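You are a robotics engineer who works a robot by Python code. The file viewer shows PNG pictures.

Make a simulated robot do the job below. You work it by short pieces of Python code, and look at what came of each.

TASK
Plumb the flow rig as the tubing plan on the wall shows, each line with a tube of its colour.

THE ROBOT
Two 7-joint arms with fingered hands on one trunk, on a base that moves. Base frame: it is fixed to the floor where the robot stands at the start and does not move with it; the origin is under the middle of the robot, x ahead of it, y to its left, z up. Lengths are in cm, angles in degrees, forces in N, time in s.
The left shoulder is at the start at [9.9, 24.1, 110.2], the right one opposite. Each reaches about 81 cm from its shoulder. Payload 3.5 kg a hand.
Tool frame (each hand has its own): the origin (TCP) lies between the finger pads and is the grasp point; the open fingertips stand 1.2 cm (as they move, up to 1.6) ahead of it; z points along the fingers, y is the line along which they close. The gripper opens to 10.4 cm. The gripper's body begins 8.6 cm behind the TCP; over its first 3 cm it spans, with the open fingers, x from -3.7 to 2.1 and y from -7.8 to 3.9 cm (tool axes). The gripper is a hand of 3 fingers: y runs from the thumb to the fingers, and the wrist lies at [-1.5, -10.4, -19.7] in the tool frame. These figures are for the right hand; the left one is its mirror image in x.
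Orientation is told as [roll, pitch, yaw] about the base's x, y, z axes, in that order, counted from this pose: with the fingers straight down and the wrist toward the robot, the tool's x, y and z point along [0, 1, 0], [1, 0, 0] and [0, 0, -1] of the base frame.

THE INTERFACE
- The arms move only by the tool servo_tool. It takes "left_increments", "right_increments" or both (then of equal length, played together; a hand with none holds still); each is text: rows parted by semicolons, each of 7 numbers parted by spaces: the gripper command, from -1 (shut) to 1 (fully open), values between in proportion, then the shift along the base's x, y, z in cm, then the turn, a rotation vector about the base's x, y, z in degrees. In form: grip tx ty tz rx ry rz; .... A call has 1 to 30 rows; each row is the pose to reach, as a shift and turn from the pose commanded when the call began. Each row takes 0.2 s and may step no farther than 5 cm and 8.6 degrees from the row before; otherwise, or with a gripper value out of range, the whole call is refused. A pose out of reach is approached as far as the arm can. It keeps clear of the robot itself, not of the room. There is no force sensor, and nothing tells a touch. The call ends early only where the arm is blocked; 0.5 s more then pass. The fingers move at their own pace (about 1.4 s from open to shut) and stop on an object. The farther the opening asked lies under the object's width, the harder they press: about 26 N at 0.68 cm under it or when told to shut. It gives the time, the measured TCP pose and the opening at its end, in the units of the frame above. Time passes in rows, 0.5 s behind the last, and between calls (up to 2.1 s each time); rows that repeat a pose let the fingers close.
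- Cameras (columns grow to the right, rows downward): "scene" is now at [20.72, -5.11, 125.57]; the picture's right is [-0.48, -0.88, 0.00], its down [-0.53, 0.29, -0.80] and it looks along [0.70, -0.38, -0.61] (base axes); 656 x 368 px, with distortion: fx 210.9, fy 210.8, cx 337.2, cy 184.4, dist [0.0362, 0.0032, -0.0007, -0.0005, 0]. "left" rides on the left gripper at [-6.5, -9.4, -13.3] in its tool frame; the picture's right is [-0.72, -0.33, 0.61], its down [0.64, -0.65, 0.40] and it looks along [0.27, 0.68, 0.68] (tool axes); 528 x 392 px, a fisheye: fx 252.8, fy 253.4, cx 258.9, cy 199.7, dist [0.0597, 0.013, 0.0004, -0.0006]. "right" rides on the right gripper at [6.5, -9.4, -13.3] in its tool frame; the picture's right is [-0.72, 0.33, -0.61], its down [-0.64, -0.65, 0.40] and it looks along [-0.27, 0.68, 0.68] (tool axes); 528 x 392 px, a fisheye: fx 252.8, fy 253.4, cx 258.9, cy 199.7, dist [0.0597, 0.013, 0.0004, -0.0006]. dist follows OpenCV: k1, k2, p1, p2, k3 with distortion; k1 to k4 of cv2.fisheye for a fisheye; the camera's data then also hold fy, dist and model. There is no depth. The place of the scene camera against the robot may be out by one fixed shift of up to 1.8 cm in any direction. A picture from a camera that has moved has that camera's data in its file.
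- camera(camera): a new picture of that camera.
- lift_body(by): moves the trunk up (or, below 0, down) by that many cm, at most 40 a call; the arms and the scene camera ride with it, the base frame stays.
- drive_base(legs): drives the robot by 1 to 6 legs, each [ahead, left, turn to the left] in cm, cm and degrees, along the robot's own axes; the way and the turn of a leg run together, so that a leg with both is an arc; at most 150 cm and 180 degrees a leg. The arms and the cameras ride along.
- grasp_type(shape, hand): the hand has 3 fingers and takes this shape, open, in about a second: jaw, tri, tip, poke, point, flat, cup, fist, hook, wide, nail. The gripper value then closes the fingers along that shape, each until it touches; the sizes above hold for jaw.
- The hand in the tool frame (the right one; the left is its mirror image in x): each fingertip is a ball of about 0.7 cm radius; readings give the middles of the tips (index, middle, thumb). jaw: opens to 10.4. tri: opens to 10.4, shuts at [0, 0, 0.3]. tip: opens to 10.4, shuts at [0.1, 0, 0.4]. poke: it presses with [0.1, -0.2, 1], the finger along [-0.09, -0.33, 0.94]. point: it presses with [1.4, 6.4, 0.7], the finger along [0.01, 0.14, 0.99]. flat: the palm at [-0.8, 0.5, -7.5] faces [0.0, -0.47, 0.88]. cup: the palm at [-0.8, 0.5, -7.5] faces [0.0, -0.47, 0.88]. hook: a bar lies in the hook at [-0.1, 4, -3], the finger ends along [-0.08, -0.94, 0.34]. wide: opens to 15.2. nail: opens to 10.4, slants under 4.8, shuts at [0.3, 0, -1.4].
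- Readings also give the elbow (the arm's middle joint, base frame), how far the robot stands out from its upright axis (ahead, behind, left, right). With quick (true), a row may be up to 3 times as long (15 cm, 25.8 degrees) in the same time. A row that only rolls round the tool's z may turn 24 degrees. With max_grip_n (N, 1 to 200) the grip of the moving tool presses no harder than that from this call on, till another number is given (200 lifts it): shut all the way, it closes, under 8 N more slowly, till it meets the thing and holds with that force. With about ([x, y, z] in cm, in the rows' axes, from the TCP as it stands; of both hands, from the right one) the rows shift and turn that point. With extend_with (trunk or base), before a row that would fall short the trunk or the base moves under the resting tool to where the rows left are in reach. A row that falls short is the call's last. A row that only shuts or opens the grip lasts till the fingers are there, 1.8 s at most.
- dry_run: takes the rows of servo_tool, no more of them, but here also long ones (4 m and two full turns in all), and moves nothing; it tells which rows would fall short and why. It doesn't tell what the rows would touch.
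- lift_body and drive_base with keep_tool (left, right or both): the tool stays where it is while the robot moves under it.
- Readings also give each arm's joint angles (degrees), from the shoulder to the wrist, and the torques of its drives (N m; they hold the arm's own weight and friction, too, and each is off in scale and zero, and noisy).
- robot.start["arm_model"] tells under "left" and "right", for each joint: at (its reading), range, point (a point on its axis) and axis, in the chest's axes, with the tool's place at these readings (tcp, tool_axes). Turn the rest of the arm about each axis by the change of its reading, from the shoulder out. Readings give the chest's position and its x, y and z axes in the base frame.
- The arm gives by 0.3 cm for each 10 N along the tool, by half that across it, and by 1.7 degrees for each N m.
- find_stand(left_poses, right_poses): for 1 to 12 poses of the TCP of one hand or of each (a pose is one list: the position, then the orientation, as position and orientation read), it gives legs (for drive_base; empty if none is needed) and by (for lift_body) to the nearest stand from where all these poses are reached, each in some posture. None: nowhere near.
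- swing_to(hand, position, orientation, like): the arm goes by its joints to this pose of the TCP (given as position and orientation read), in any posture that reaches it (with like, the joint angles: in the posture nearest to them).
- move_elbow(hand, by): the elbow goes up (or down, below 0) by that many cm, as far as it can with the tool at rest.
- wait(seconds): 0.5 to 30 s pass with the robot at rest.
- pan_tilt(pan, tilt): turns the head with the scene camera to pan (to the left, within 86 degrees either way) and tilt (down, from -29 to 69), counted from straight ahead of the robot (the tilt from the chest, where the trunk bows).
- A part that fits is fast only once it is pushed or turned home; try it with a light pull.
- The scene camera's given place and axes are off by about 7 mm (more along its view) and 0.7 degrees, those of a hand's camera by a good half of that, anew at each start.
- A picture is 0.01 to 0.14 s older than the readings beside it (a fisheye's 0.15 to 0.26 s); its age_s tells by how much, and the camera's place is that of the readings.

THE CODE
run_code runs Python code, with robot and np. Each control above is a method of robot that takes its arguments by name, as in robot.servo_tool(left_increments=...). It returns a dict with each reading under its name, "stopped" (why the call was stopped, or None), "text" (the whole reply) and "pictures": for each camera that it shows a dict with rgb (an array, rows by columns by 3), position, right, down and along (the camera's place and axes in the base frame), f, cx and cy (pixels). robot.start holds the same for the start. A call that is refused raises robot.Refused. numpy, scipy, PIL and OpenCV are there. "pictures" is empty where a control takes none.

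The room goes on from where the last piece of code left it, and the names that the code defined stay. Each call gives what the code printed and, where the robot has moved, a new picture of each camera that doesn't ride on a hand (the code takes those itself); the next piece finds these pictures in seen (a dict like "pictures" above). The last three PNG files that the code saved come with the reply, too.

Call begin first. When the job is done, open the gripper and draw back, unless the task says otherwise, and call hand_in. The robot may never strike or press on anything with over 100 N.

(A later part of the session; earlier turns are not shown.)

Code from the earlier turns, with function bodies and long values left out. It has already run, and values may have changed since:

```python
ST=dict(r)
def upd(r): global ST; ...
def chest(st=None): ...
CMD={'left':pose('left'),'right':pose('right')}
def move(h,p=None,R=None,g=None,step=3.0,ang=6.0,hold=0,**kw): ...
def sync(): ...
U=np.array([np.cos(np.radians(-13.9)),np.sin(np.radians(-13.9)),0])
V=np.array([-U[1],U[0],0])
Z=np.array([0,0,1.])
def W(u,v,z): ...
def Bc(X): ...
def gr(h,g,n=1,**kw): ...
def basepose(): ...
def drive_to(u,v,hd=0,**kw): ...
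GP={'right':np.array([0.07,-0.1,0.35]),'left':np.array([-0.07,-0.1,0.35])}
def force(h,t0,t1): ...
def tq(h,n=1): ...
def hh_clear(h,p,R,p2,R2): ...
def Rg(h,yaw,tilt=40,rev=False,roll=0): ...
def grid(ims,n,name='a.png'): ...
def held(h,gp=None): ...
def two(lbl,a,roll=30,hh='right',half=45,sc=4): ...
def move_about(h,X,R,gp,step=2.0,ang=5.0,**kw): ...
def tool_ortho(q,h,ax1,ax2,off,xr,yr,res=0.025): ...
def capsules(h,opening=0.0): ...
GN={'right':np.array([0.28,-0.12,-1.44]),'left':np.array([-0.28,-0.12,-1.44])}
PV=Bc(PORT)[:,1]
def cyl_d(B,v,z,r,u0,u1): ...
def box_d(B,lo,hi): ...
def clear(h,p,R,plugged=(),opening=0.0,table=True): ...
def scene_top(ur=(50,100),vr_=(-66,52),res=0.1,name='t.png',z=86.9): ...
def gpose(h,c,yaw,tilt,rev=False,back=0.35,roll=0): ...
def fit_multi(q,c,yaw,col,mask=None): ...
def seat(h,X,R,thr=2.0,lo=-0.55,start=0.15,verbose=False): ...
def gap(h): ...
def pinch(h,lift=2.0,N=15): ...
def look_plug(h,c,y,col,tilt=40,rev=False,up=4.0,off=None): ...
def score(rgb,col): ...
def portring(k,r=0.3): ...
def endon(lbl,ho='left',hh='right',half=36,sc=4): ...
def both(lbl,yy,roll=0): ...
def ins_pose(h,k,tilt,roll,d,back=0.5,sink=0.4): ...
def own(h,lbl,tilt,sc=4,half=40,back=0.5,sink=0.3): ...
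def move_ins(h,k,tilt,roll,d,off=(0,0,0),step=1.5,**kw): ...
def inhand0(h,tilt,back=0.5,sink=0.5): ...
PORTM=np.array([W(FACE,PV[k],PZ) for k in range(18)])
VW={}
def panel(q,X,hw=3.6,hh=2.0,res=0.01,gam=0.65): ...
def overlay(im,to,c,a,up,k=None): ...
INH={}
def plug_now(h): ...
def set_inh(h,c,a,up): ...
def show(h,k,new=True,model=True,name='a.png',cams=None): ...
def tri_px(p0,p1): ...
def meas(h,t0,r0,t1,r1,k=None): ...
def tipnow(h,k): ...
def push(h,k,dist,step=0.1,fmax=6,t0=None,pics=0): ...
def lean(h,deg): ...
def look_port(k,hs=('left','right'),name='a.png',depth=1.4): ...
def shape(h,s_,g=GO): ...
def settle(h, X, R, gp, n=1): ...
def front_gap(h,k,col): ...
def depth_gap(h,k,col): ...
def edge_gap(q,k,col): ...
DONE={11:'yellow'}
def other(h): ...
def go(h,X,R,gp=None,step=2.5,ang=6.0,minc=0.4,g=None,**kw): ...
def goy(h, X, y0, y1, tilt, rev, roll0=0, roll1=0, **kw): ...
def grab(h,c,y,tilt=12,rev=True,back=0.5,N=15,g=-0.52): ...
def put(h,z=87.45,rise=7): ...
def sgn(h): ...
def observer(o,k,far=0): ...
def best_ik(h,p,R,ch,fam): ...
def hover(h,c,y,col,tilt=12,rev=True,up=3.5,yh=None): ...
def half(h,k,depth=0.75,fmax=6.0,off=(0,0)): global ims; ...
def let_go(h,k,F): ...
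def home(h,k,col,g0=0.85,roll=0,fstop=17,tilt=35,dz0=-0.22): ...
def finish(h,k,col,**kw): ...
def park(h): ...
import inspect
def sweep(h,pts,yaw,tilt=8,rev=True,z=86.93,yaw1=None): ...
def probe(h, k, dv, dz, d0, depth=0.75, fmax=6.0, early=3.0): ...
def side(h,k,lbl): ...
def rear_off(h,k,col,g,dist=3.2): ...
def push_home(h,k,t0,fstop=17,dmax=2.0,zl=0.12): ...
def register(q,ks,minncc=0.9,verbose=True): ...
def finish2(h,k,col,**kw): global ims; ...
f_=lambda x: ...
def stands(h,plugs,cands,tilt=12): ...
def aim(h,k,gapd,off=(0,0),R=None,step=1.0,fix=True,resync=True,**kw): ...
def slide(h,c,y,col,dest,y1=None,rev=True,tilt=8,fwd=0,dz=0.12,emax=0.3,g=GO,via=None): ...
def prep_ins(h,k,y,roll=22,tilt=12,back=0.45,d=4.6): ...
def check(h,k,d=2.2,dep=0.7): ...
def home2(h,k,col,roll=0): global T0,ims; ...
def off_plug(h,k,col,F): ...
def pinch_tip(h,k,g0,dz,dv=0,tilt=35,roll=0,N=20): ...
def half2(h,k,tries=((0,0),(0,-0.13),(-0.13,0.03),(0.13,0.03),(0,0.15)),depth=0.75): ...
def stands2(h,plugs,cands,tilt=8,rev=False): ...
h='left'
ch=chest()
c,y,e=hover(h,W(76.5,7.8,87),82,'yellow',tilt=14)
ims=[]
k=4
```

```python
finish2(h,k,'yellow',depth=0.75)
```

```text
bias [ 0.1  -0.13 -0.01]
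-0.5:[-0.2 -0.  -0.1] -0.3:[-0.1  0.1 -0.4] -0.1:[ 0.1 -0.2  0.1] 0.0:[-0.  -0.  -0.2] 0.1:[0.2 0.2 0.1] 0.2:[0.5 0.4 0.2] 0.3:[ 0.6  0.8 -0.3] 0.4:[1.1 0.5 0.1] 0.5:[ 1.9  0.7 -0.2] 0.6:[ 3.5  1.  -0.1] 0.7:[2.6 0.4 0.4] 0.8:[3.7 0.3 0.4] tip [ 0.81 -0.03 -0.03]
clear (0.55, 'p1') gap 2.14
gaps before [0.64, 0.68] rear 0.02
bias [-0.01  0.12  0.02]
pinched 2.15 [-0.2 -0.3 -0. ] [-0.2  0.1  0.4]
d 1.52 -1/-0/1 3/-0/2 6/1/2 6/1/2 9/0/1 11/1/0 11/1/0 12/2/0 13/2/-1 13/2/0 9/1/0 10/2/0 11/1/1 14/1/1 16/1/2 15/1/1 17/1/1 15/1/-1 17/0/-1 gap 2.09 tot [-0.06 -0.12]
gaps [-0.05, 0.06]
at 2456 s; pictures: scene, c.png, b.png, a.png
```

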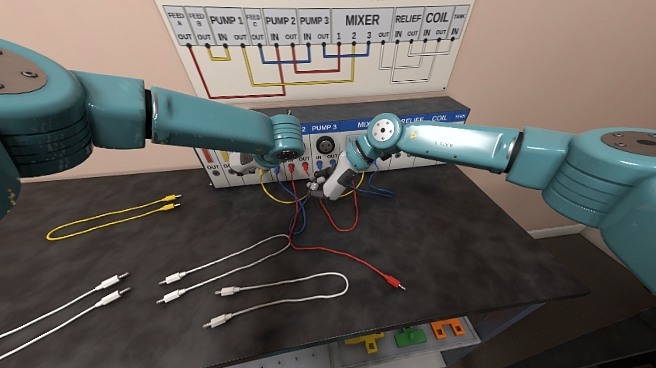

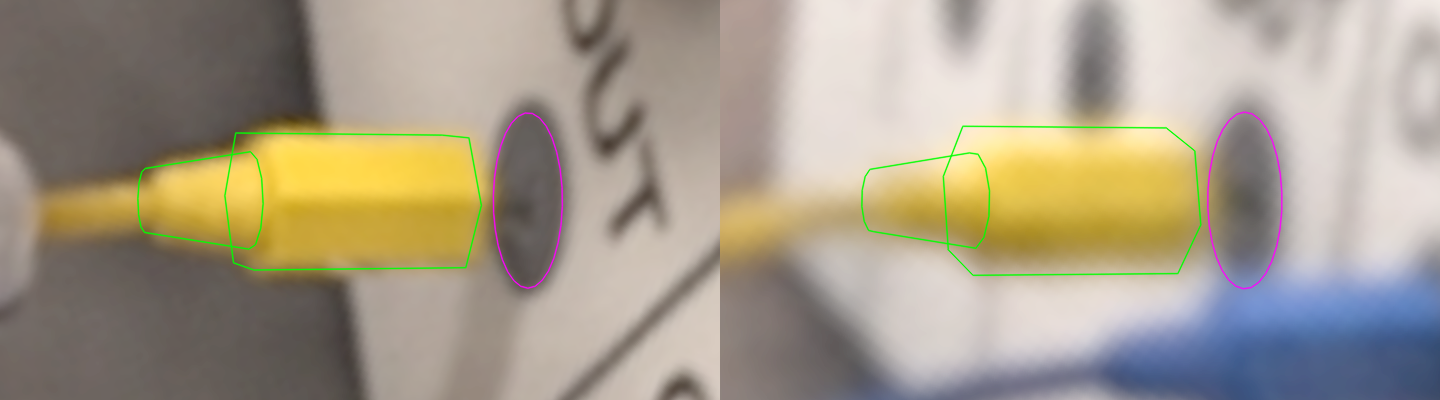

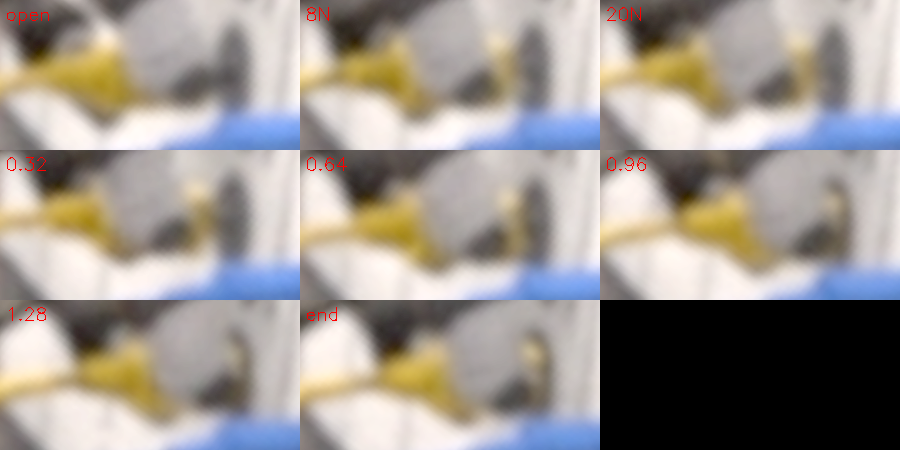

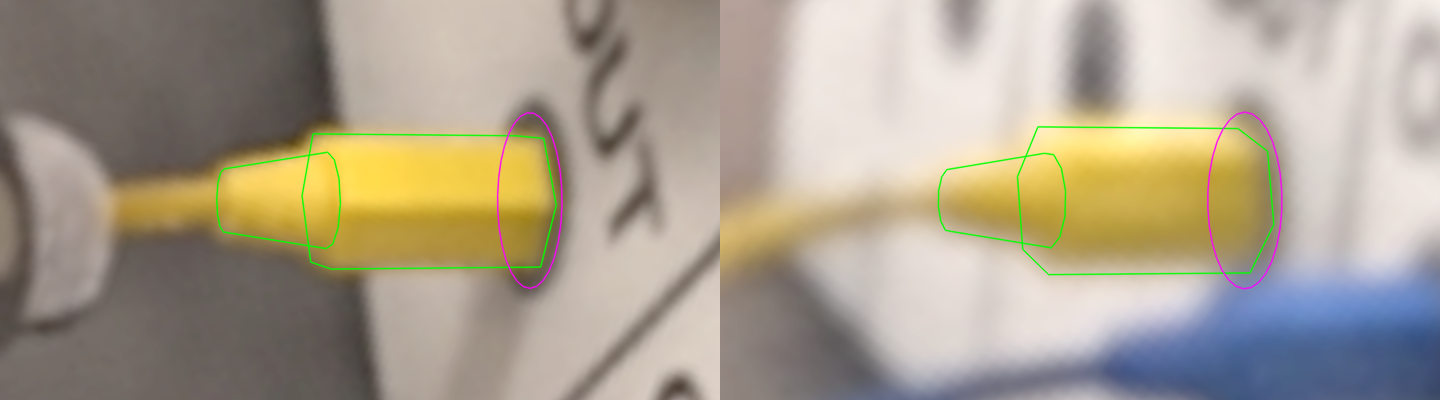

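```python
DONE[4]='yellow';park('left')
drive_to(21,2,-8)
stands('left',[(88.5,26,-77),(80,17,-60),(92.6,27.2,-77)],[basepose()],10)
h='left';ims=[]
go(h,W(78,28,104),Rg(h,-70,12,True),gp=np.zeros(3))
slide(h,W(88.7,26,87),-77,'yellow',W(80.5,17.5,87),-70)
c,y,e=hover(h,W(80.5,17.5,87),-75,'yellow',tilt=14);grid(ims,2)
```

```text
base [21.4  1.9 -8. ]
(np.float64(21.362234784816835), np.float64(1.8870678308851896), -7.999999999999998) [39, 29, 46]
plug [88.9  26.05 87.  ] -74.9 fit 0.187
gap 2.42
gap 2.22
plug [80.28 17.49 87.  ] -78.4 fit 0.169
at 2486 s; pictures: scene, a.png
```

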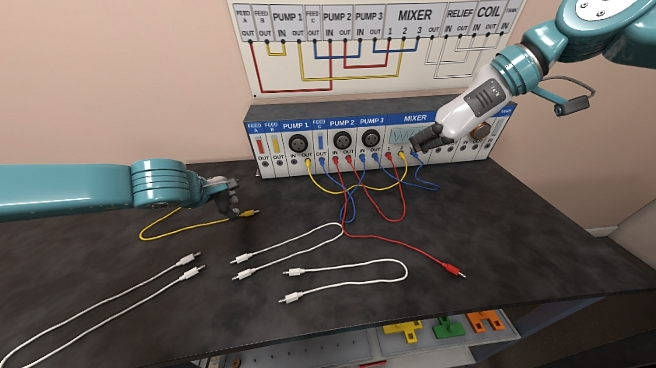

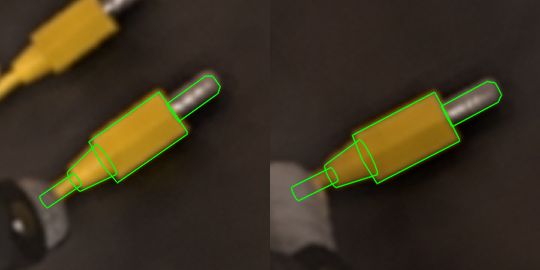

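```python
ims=[];grab(h,c,y,tilt=14,back=0.5);grid(ims,1,'b.png')
go(h,W(77,8,91.5),Rg(h,-60,14,True,-5),step=1.5,ang=4)
go(h,W(78,3,92),Rg(h,-25,14,True,-15),step=1.5,ang=4)
k=3;PITCH=0
prep_ins(h,k,-25,tilt=14)
```

```text
touch dz -0.15 [-0.1, -0.5, 0.2, 0.1, -2.0] z 86.71
gap 2.53 2.26
gap 2.37 [101.1, 6.9, -98.3, 47.7, -102.7, 88.8, -33.5]
reg [1, 2, 3] [ 0.04 -0.03 -0.01  0.01 -0.05 -0.  ] res 0.17
model tip/rear px [[[511, 200], [79, 199]], [[1217, 200], [798, 200]]]
at 2513 s; pictures: scene, b.png, a.png
```

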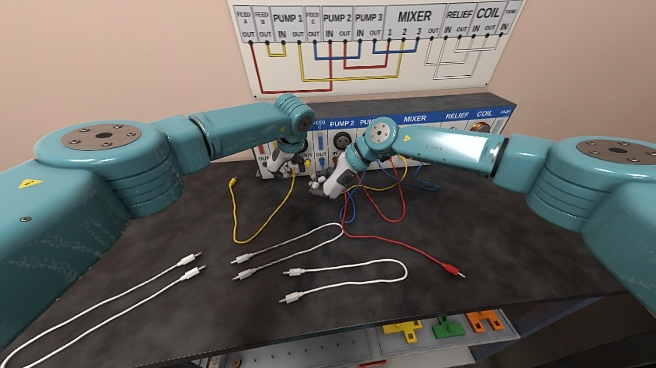

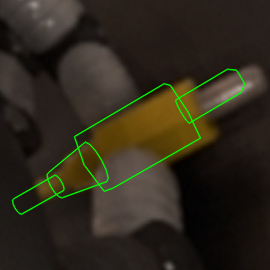

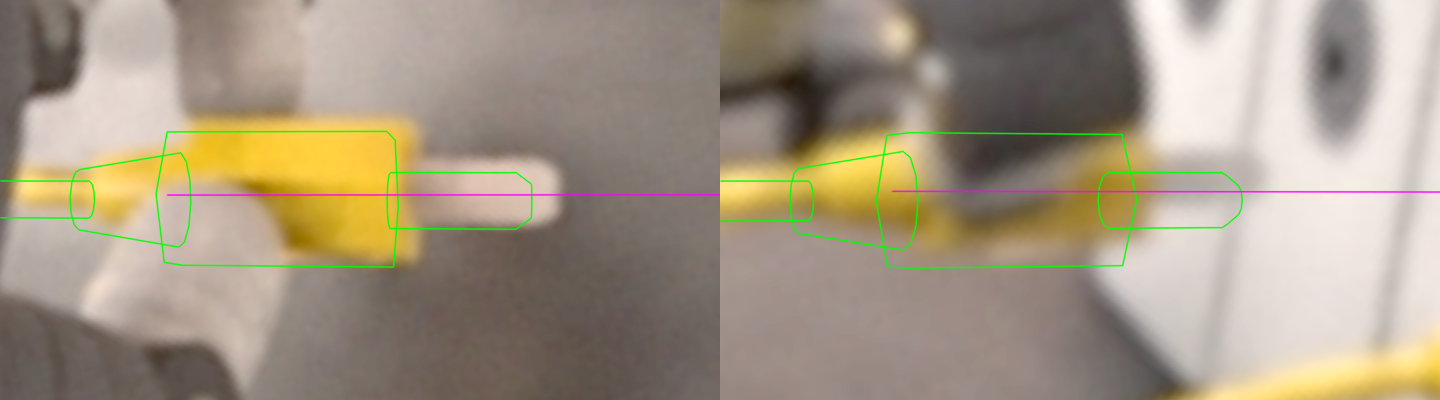

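```python
meas(h,(540,191),(108,187),(1240,177),(812,182),k)
PITCH=1;check(h,k)
```

```text
len 4.44 yaw -1.4 pitch 1.7 in-hand [-0.69  0.07  0.33] [-0.97 -0.03  0.22]
tip-port [-3.07  0.01  0.15]
reg [2, 3] [-0.03 -0.03 -0.05  0.02 -0.02  0.01] res 0.08
model tip/rear px [[[510, 199], [81, 202]], [[1214, 198], [802, 205]]]
(0.49, 'p1') [99.8, 2.6, -98.3, 38.0, -102.1, 88.5, -37.5] 2.19
at 2515 s; pictures: scene, a.png
```

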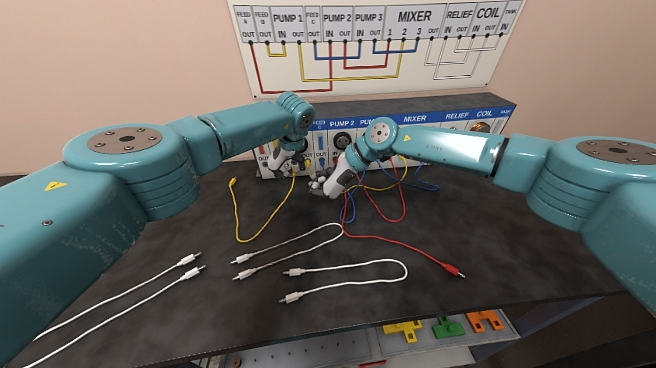

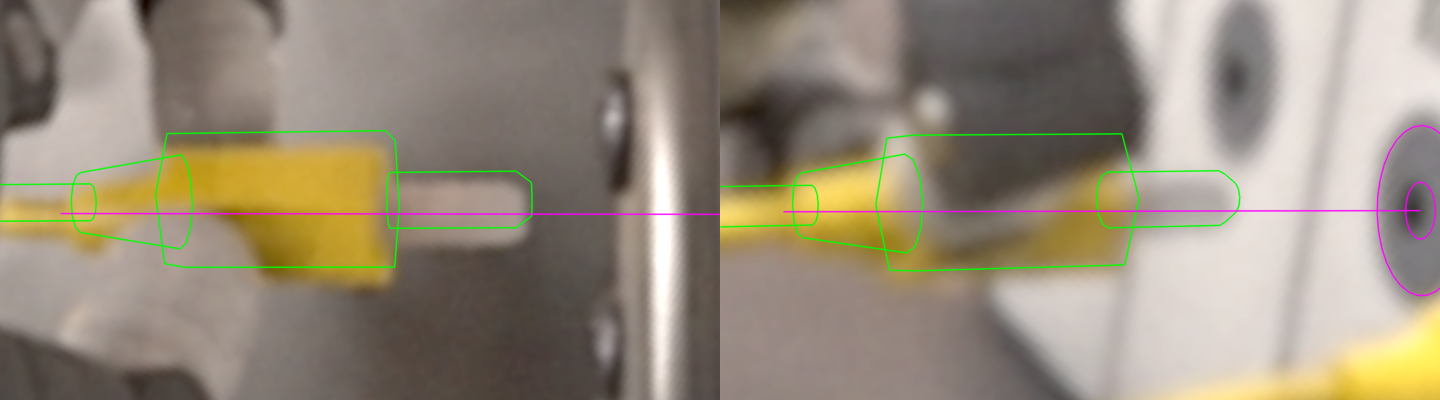

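```python
def meas2(h,t0,r0,t1,r1,k):
    old=INH[h];meas(h,t0,r0,t1,r1,k);new=INH[h]
    a=(old[1]+new[1]);a/=np.linalg.norm(a);INH[h]=((old[0]+new[0])/2,a,new[2])
meas2(h,(511,214),(80,219),(1210,202),(798,214),k)
finish2(h,k,'yellow',depth=0.75)
```

```text
len 4.40 yaw 0.7 pitch 1.3 in-hand [-0.62 -0.04  0.4 ] [-0.98 -0.02  0.22]
tip-port [-2.24  0.02  0.08]
bias [ 0.03  0.01 -0.01]
Traceback (most recent call last):
  File "code179", line 8, in half2
    d,F,P0=probe(h,k,dv*sgn(h),dz,-0.7,depth=depth)
           ~~~~~^^^^^^^^^^^^^^^^^^^^^^^^^^^^^^^^^^^
  File "code132", line 7, in probe
    move(h,CMD[h][0]+U*st+lat);d+=st;F=force(h,t0,tq(h,2));log.append('%.1f:%s'%(d,F.round(1)))
    ~~~~^^^^^^^^^^^^^^^^^^^^^^
  File "code6", line 48, in move
    return play(h,rows,**kw)
  File "code9", line 10, in play
    CMD[h]=pose(h); raise RuntimeError('short/stop: %s %s'%(r.get('stopped'),short(r)))
                    ^^^^^^^^^^^^^^^^^^^^^^^^^^^^^^^^^^^^^^^^^^^^^^^^^^^^^^^^^^^^^^^^^^^
RuntimeError: short/stop: None [('left hand out of reach, approached as far as the arm can', 'row 1 (row 1: the arm is stretched; short by 0.3 cm and 0.0 degrees)')]
at 2523 s; pictures: scene
```

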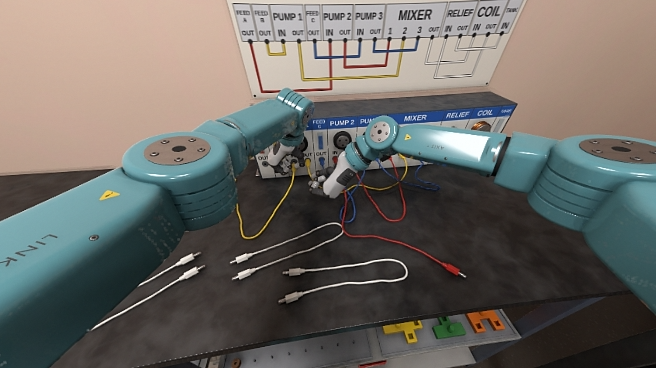

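```python
print(tipnow(h,k),gap(h),ST['left_joint angles'],chest()[0])
move(h,CMD[h][0]-U*3,step=0.5)
drive_to(22.3,-5,-10,keep_tool='both')
check(h,k)
```

```text
[-0.36  0.15 -0.05] 2.03 [98.7, -7.5, -99.3, 15.0, -100.5, 85.7, -50.6] [ 26.68  -5.43 114.96]
base [ 22.   -5.1 -10.1]
reg [2, 3] [-0.03 -0.04 -0.04  0.02 -0.02  0.01] res 0.08
model tip/rear px [[[510, 200], [80, 201]], [[1215, 197], [801, 205]]]
(0.46, 'p1') [101.5, 23.3, -97.5, 63.6, -103.9, 90.0, -31.4] 2.09
at 2529 s; pictures: scene, a.png
```

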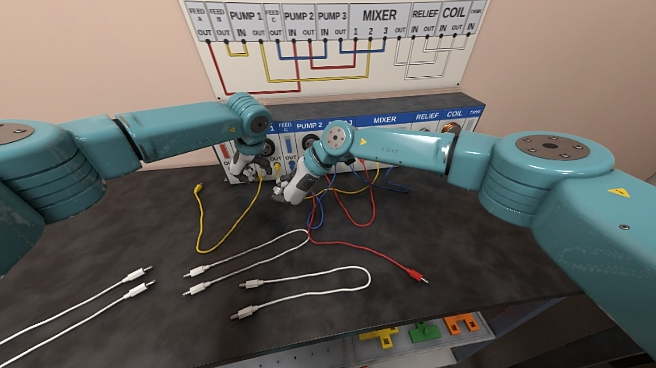

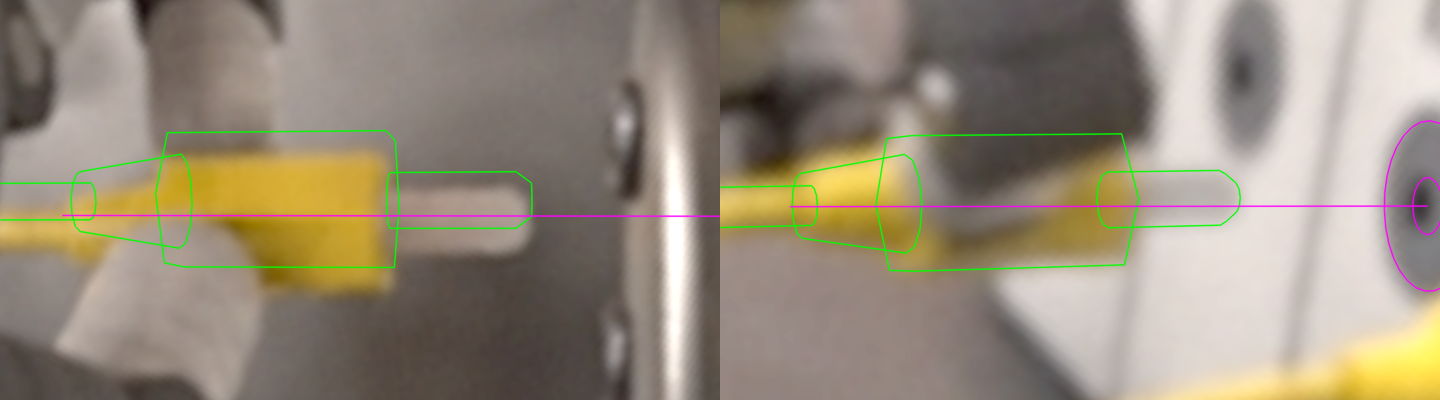

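```python
meas2(h,(511,220),(80,229),(1212,198),(798,200),k)
finish2(h,k,'yellow',depth=0.75)
```

```text
len 4.39 yaw 1.1 pitch 0.1 in-hand [-0.59 -0.22  0.36] [-0.97 -0.    0.23]
tip-port [-2.3  -0.01  0.07]
bias [-0.   -0.13  0.04]
-0.5:[ 0.3  0.  -0.3] -0.3:[-0.1  0.2  0.7] -0.1:[ 0.3  0.  -0.2] 0.0:[ 0.4 -0.1 -0.6] 0.1:[ 0.3 -0.4 -0.2] 0.2:[ 1.1 -0.9 -0.2] 0.3:[ 0.9 -1.3  0.1] 0.4:[ 2.  -0.4 -0.2] 0.5:[ 3.6 -0.2 -0. ] 0.6:[ 3.   0.1 -0.5] 0.7:[2.5 0.2 0.3] 0.8:[ 4.5  0.2 -0.5] tip [0.85 0.09 0.06]
clear (0.4, 'p1') gap 2.27
gaps before [0.7, 0.72] rear -0.13
bias [-0.07 -0.03  0.01]
pinched 2.37 [ 0.2 -0.8  0. ] [-0.1 -0.4 -0.1]
d 1.68 -0/-1/1 2/-1/0 2/-1/0 3/-1/-1 3/-1/-2 4/-1/-1 8/-2/-1 10/-2/-2 10/-2/-2 12/-2/-2 13/-2/-3 14/-2/-4 14/-3/-3 14/-2/-3 13/-2/-4 13/-2/-3 10/-2/-3 10/-2/-3 11/-2/-3 13/-2/-4 13/-2/-3 gap 1.8 tot [0.25 0.12]
gaps [0.1, 0.15]
at 2599 s; pictures: scene, c.png, b.png, a.png
```

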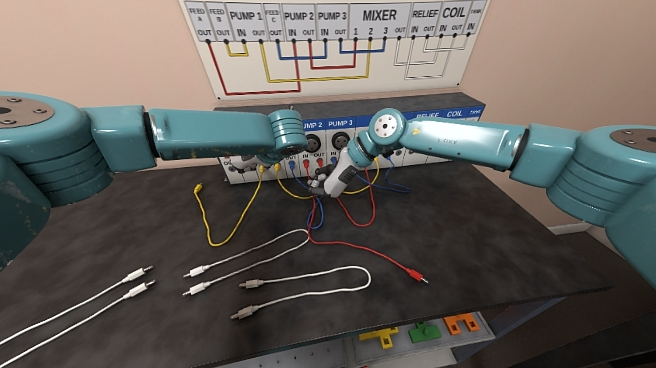

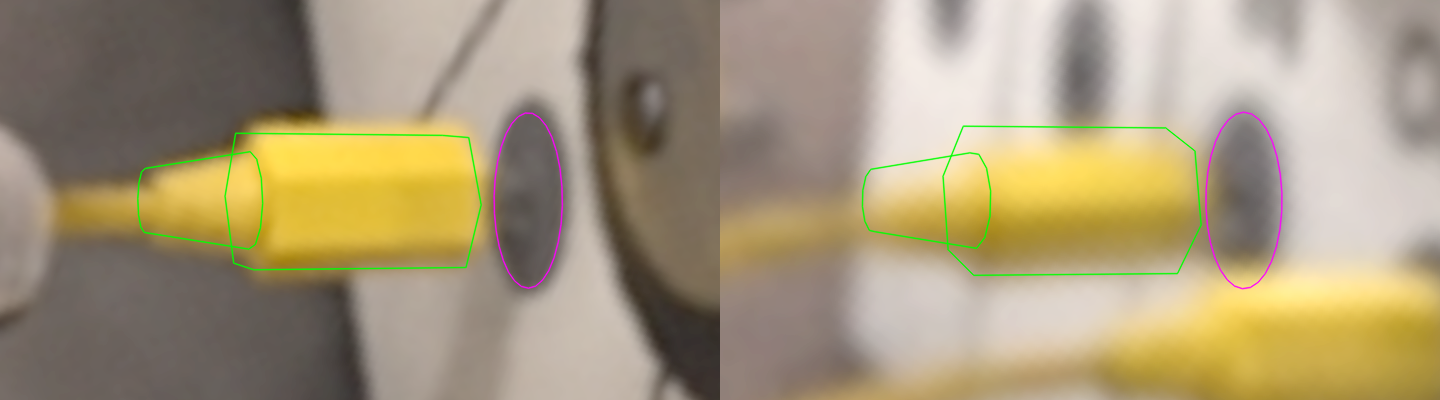

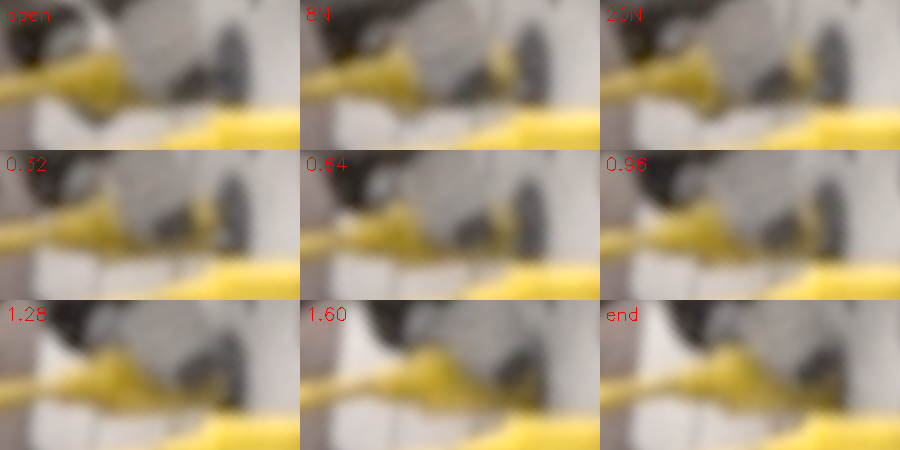

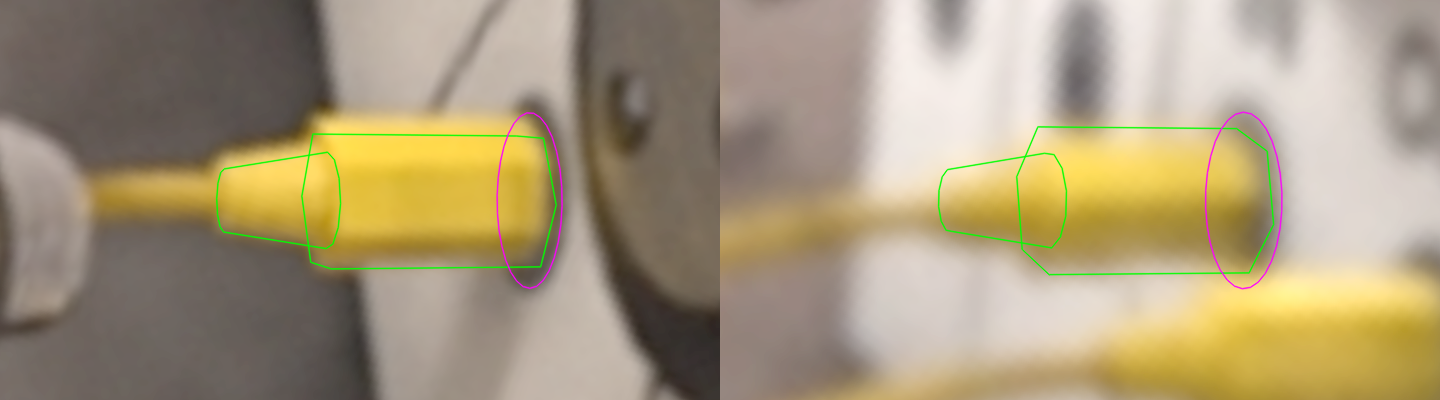

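```python
home2(h,k,'yellow',roll=0)
```

```text
gaps before [0.06, 0.15] rear -0.04
bias [ 0.    0.02 -0.02]
pinched 2.23 [ 0.3 -1.5  0.4] [-2.1 -0.5 -0.4]
d 0.88 -0/0/-1 2/-1/-1 5/-2/-0 6/-0/-1 8/-2/-1 11/-2/-0 12/-3/-2 14/-2/-1 14/-2/-1 17/-2/-1 18/-2/-1 gap 2.13 tot [0.16 0.02]
gaps [0.05, 0.15]
at 2629 s; pictures: scene, c.png, b.png, a.png
```

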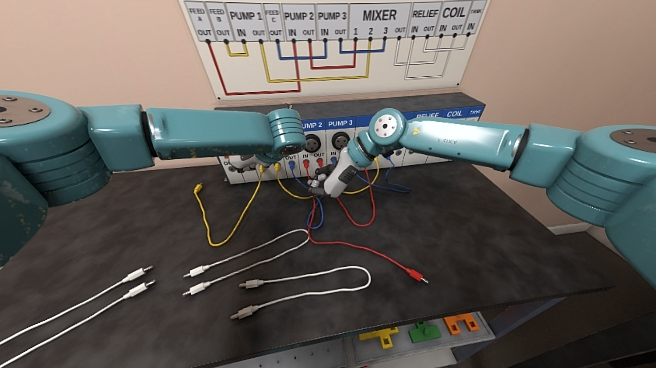

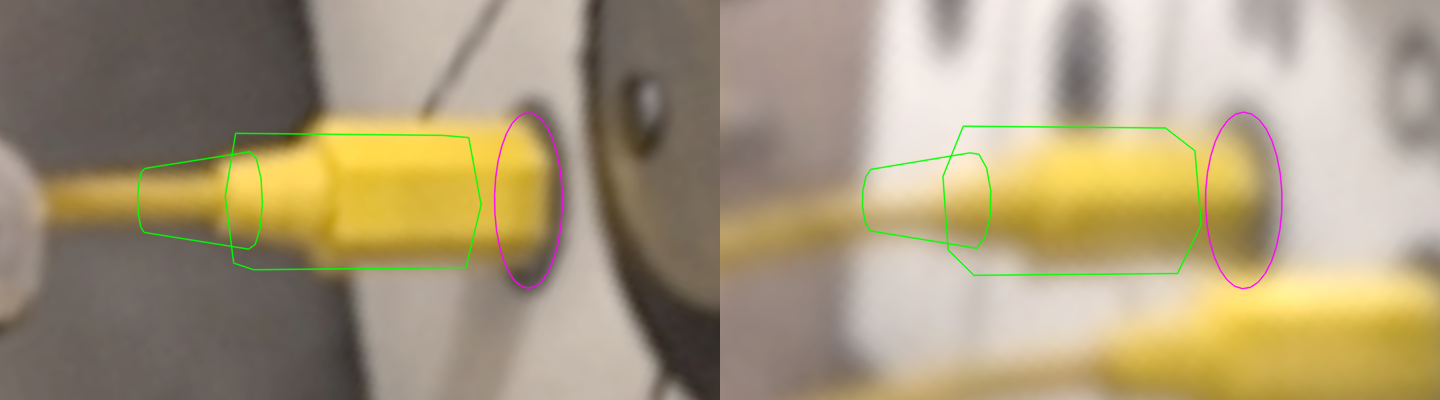

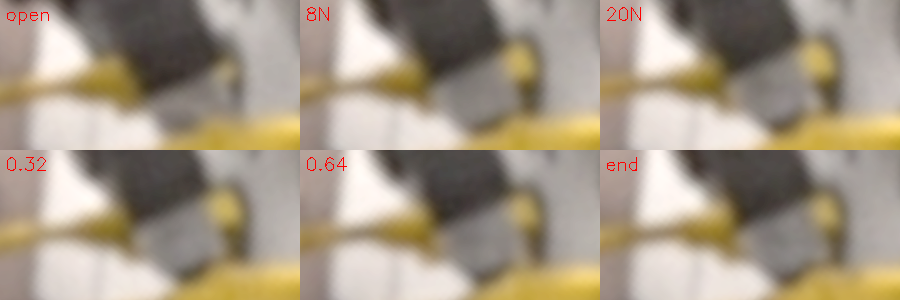

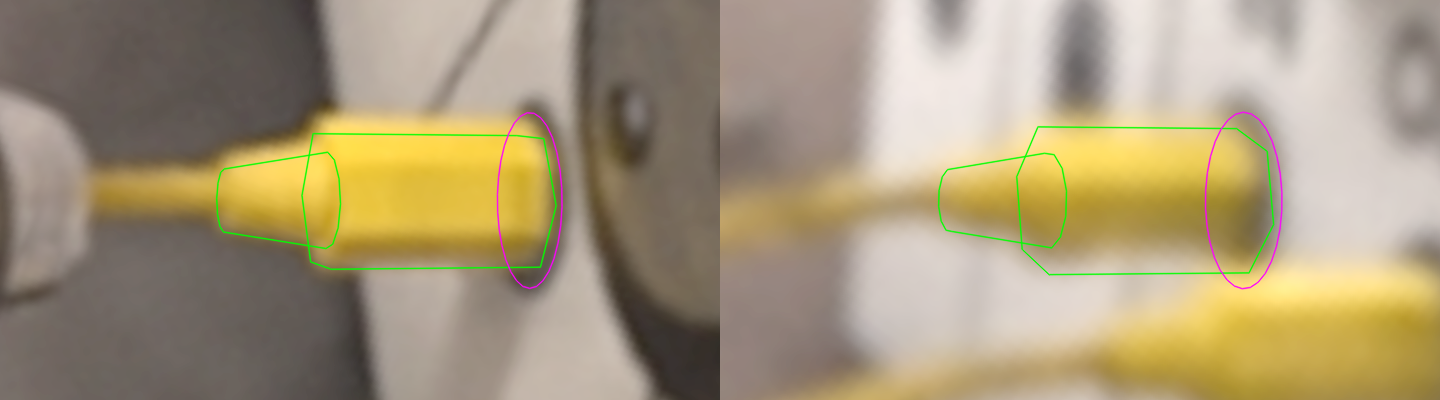

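```python
DONE[3]='yellow';park('left')
print(chest()[0]);upd(robot.lift_body(by=112-chest()[0][2]));sync();print(chest()[0])
q=scene_top((48,100),(-35,55),0.08)
```

```text
[ 25.86 -12.73 115.03]
[ 27.17 -13.23 111.63]
at 2637 s; pictures: scene, t.png
```

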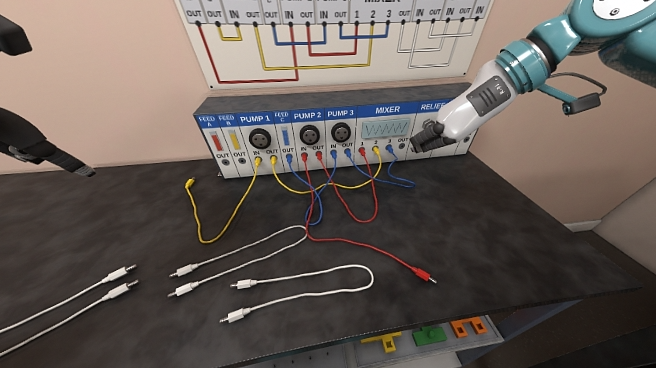

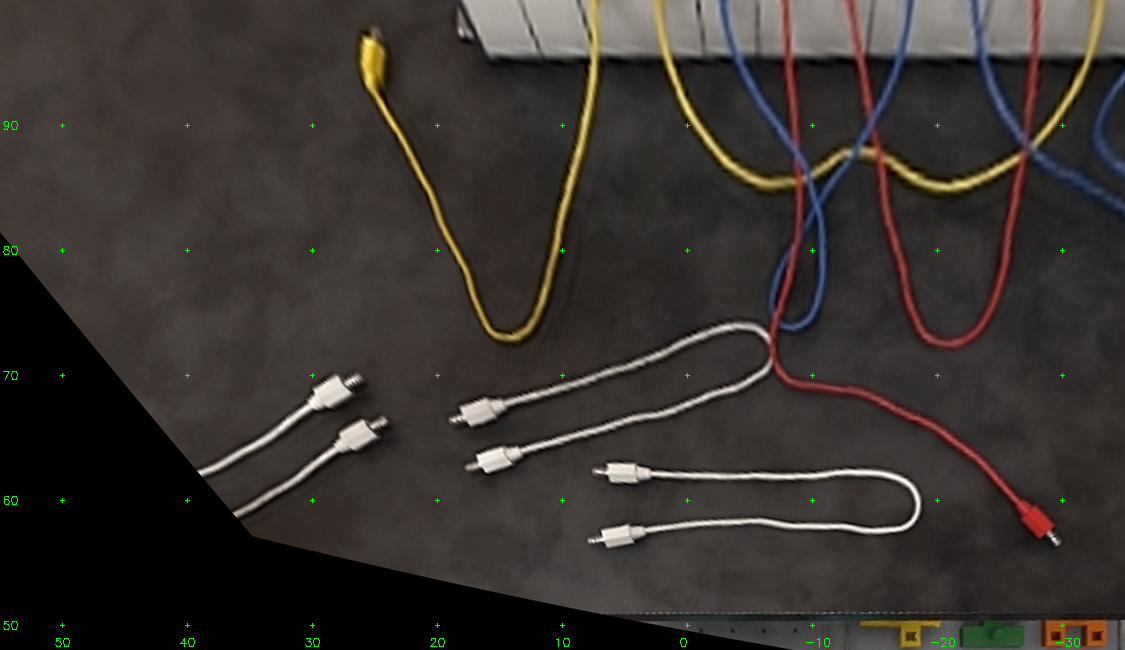

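```python
drive_to(22,8,-10)
stands('left',[(94.8,25.2,3)],[basepose()],35);stands('left',[(89,29,10),(89,29,35)],[basepose()],14)
h='left';ims=[]
Rt=Rg(h,3,35,True);print(clear(h,W(94.8,25.2,87.1)-Rt@GP[h],Rt,DONE,1.4,table=False))
go(h,W(82,30,104),Rg(h,0,35,True),gp=np.zeros(3))
slide(h,W(94.8,25.2,87),3,'yellow',W(88.5,28.5,87),5,tilt=35,dz=0.2)
c,y,e=hover(h,W(88.5,28.5,87),15,'yellow',tilt=14);grid(ims,2)
```

```text
base [21.7  8.  -9.7]
(np.float64(21.687276397075486), np.float64(8.024888938599252), -9.700000000000001) [27]
(np.float64(21.687276397075486), np.float64(8.024888938599252), -9.700000000000001) [19, 10]
(1.38, 'rig')
plug [95.12 24.94 87.  ] -17.2 fit 0.407
Traceback (most recent call last):
  File "code197", line 6, in <module>
    slide(h,W(94.8,25.2,87),3,'yellow',W(88.5,28.5,87),5,tilt=35,dz=0.2)
    ~~~~~^^^^^^^^^^^^^^^^^^^^^^^^^^^^^^^^^^^^^^^^^^^^^^^^^^^^^^^^^^^^^^^
  File "code155", line 8, in slide
    if e>emax or np.linalg.norm(c2-c)>2.0 or abs(y2-y)>30: grid(ims,3,'b.png');raise RuntimeError('poor fit')
                                                                               ^^^^^^^^^^^^^^^^^^^^^^^^^^^^^^
RuntimeError: poor fit
at 2644 s; pictures: scene, b.png
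```

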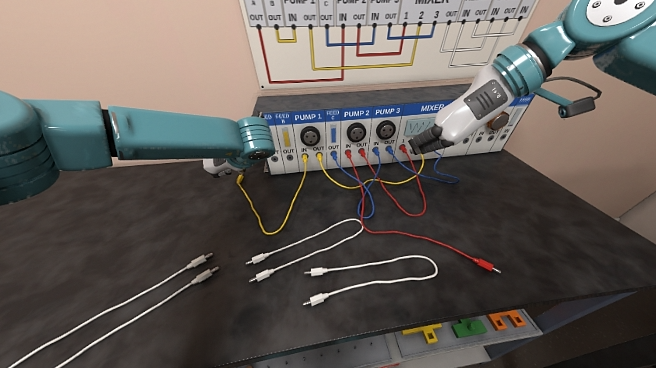

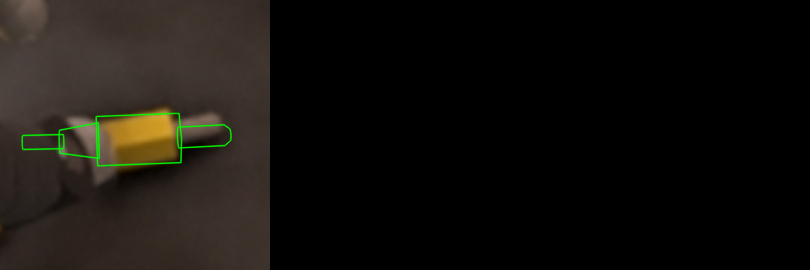

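```python
exec(inspect.getsource(slide).replace("off=-dirv(y+YAW)*2.2 if rev","off=-dirv(y+YAW)*(2.2+(tilt-8)*0.1) if rev").replace("def slide(","def slide_("))
slide=slide_
ims=[]
slide(h,W(94.8,25.1,87),-8,'yellow',W(88.5,28.5,87),0,tilt=35,dz=0.2)
c,y,e=hover(h,W(88.5,28.5,87),10,'yellow',tilt=14);grid(ims,2)
```

```text
plug [94.86 25.   87.  ] -4.3 fit 0.188
gap 2.14
gap 2.05
plug [88.74 28.6  87.  ] 0.3 fit 0.235
at 2662 s; pictures: scene, a.png
```

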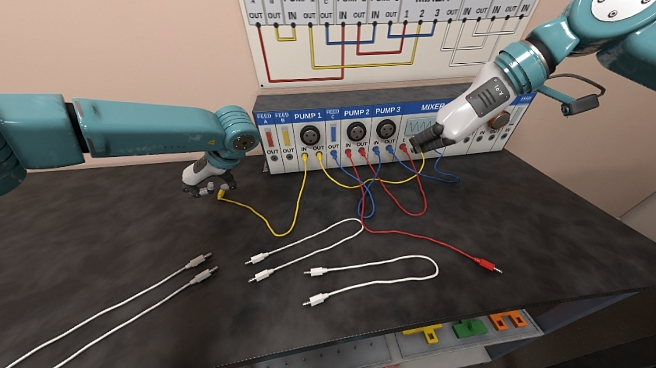

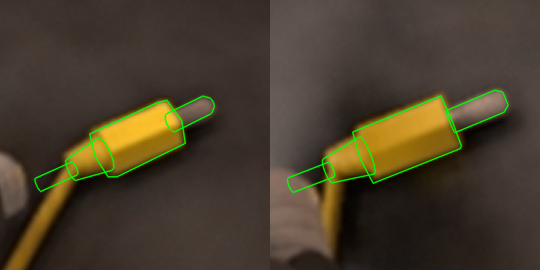

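```python
ims=[];grab(h,c,y,tilt=14,back=0.5);grid(ims,1,'b.png')
go(h,W(85,26,92),Rg(h,0,14,True,-10),step=1.5,ang=4)
go(h,W(84,14,92.5),Rg(h,0,14,True,-20),step=1.5,ang=4)
drive_to(22,-1,-10,keep_tool='left')
k=2;PITCH=0
prep_ins(h,k,0,tilt=14)
```

```text
touch dz -0.25 [-0.1, -0.2, 0.3, 0.1, 0.0, -2.1] z 86.71
gap 2.45 2.31
base [22.4 -1.  -9.4]
gap 2.37 [113.9, 27.2, -107.2, 73.9, -94.7, 88.0, -27.4]
reg [1, 2] [-0.04 -0.06 -0.07  0.03 -0.03  0.02] res 0.13
model tip/rear px [[[511, 199], [79, 201]], [[1217, 200], [798, 200]]]
at 2690 s; pictures: scene, b.png, a.png
```

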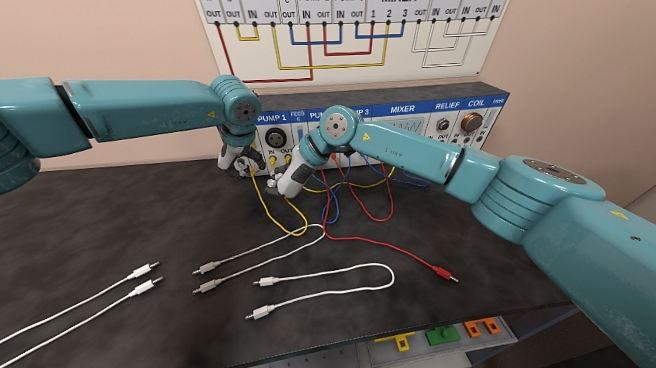

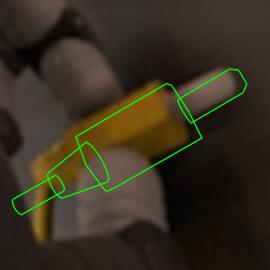

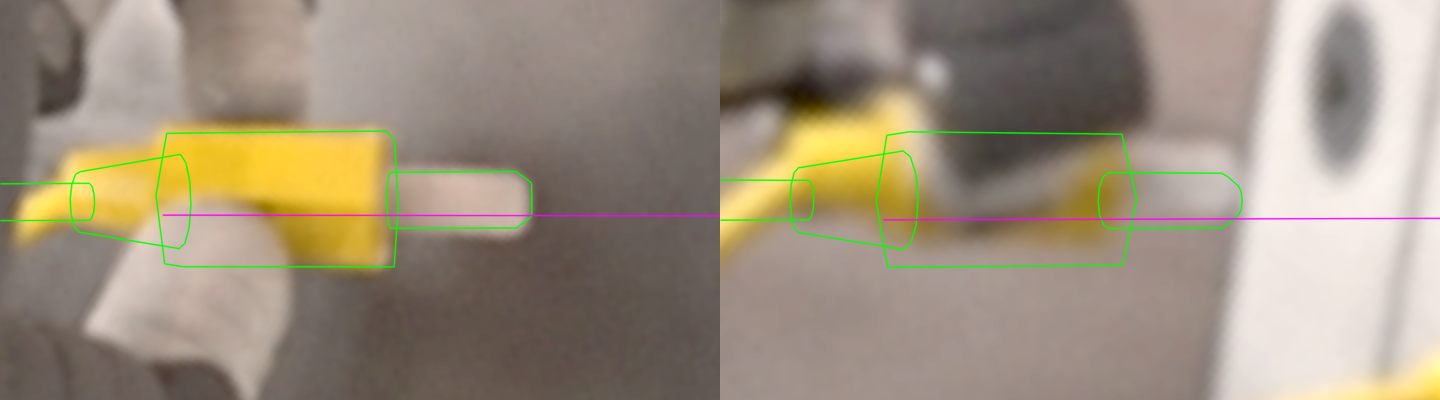

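```python
meas(h,(512,203),(72,186),(1213,176),(790,158),k)
PITCH=1;check(h,k,1.8)
```

```text
len 4.39 yaw -1.8 pitch -1.4 in-hand [-0.35 -0.04  0.16] [-0.96 -0.03  0.27]
tip-port [-3.29  0.07  0.41]
reg [2] [ 0.01 -0.07 -0.11  0.03 -0.02  0.02] res 0.02
model tip/rear px [[[511, 200], [79, 200]], [[1215, 197], [801, 205]]]
(0.65, 'plug3') [112.9, 25.7, -107.7, 71.2, -96.7, 86.3, -25.7] 2.39
at 2692 s; pictures: scene, a.png
```

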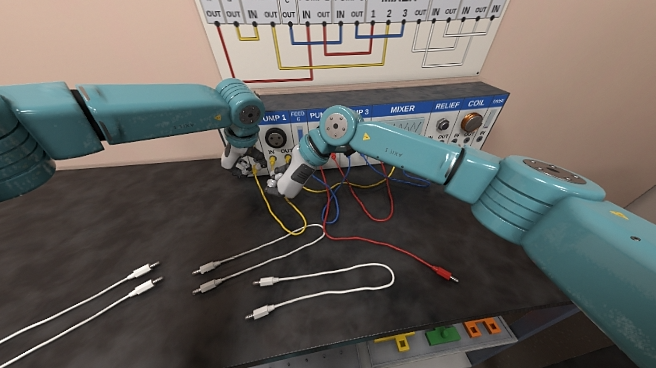

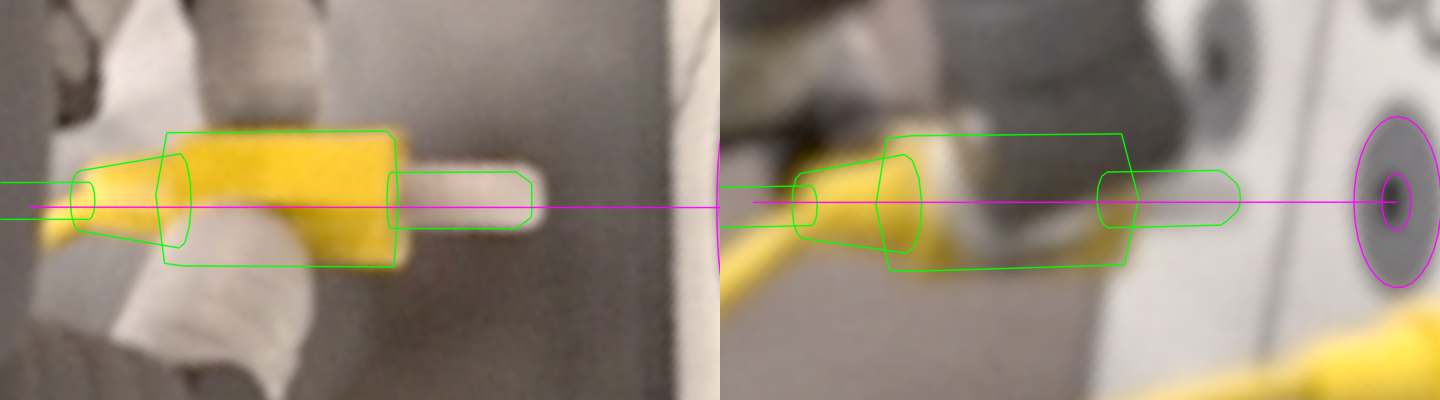

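```python
def home2(h,k,col,roll=26):
    global ims,T0
    o=other(h);s_=sgn(h);sw=False
    if abs(Bc(CMD[o][0])[1]-PV[k-1])<12: go(o,CMD[o][0]-V*9*sgn(o)+Z*1.8-U*1.2,CMD[o][1],gp=np.zeros(3))
    if ST[h+'_shape']!='tip':
        move_about(h,PORTM[k-1]-U*10+Z*7,Rg(h,0,25,True,10*s_),GN[h]);shape(h,'tip',-0.53)
    move_about(h,PORTM[k-1]-U*6.5+Z*3.5,Rg(h,0,35,True,0),GP[h],step=2);upd(robot.wait(seconds=0.5))
    look_port(k,(h,o),name='c.png',depth=0.6);gs=[edge_gap(q,k,col) for q in VW['q']];g0=gs[0]
    r=rear_off(h,k,col,g0)[0]+0.08;print('gaps before',gs,'rear',round(r,2))
    if not(-0.1<g0<1.15) or abs(r)>0.6: raise RuntimeError('plug not as expected')
    dz=-0.03+0.5*r
    for tr in range(4):
        ims=[];T0=pinch_tip(h,k,g0,dz,roll=roll);F=force(h,T0,tq(h,2));g_=np.mean([gap(h)])
        if abs(F[2])<2.2 and 1.95<g_<(2.6 if sw else 2.33): break
        gr(h,-0.53,1,max_grip_n=200);upd(robot.wait(seconds=0.5));move(h,CMD[h][0]+Z*2.2,step=1)
        if g_>=2.33 and not sw: roll=0 if roll else 26;sw=True
        else: dz+=0.15*np.sign(F[2])
        print('again with dz',dz,'roll',roll)
    else: raise RuntimeError('pinch not neutral')
    move(h,CMD[h][0]-Z*np.clip(r*0.4,-0.12,0.12))
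    F=push_home(h,k,T0,dmax=g0+1.25);grid(ims,3,'b.png');off_plug(h,k,col,F)
meas2(h,(524,197),(88,200),(1218,200),(800,205),k)
finish2(h,k,'yellow',depth=0.75)
```

```text
len 4.46 yaw 0.2 pitch 0.7 in-hand [-0.43  0.01  0.21] [-0.96 -0.02  0.28]
tip-port [-1.8   0.13 -0.04]
bias [-0.03 -0.11 -0.24]
-0.5:[ 0.2 -0.1 -0.1] -0.3:[ 0.1 -0.1  0.2] -0.1:[-0.  -0.   0.1] 0.0:[ 0.2 -0.1 -0.1] 0.1:[ 2.9 -0.6  0.1] 0.2:[ 3.4 -0.7  0.8] 0.3:[ 5.9 -0.8  0.8] tip [ 0.13 -0.02  0.02]
-0.5:[-0.2 -0.1  0.1] -0.3:[-0.1  0.1  0.3] -0.1:[0.2 0.  0.1] 0.0:[-0.   0.   0.4] 0.1:[-0.4 -0.1  0.6] 0.2:[ 0.7 -0.5 -0.2] 0.3:[ 1.2 -0.6  0.3] 0.4:[ 2.3 -0.6  0.3] 0.5:[ 2.9 -0.5  0.1] 0.6:[ 3.1 -0.7  0.2] 0.7:[ 2.6 -0.8  0.3] 0.8:[ 3.  -0.8  0.3] tip [0.76 0.03 0.02]
clear (0.79, 'plug3') gap 2.32
gaps before [0.67, 0.71] rear -0.18
bias [-0.12  0.11  0.15]
pinched 2.16 [ 0.3  0.1 -0.1] [ 0.2 -0.4 -0.3]
d 1.60 1/-0/-0 3/-0/-0 5/-0/-0 5/-1/-0 7/-1/-0 9/-1/-1 10/-1/-2 10/-1/-0 10/0/-0 10/-0/-1 8/0/-1 9/-0/-0 9/-1/0 11/-1/-1 10/-1/-1 13/-2/-2 16/-2/-1 16/-2/-1 16/-0/0 17/-1/-1 gap 2.1 tot [ 0.02 -0.01]
gaps [0.01, 0.11]
at 2770 s; pictures: scene, c.png, b.png, a.png
```

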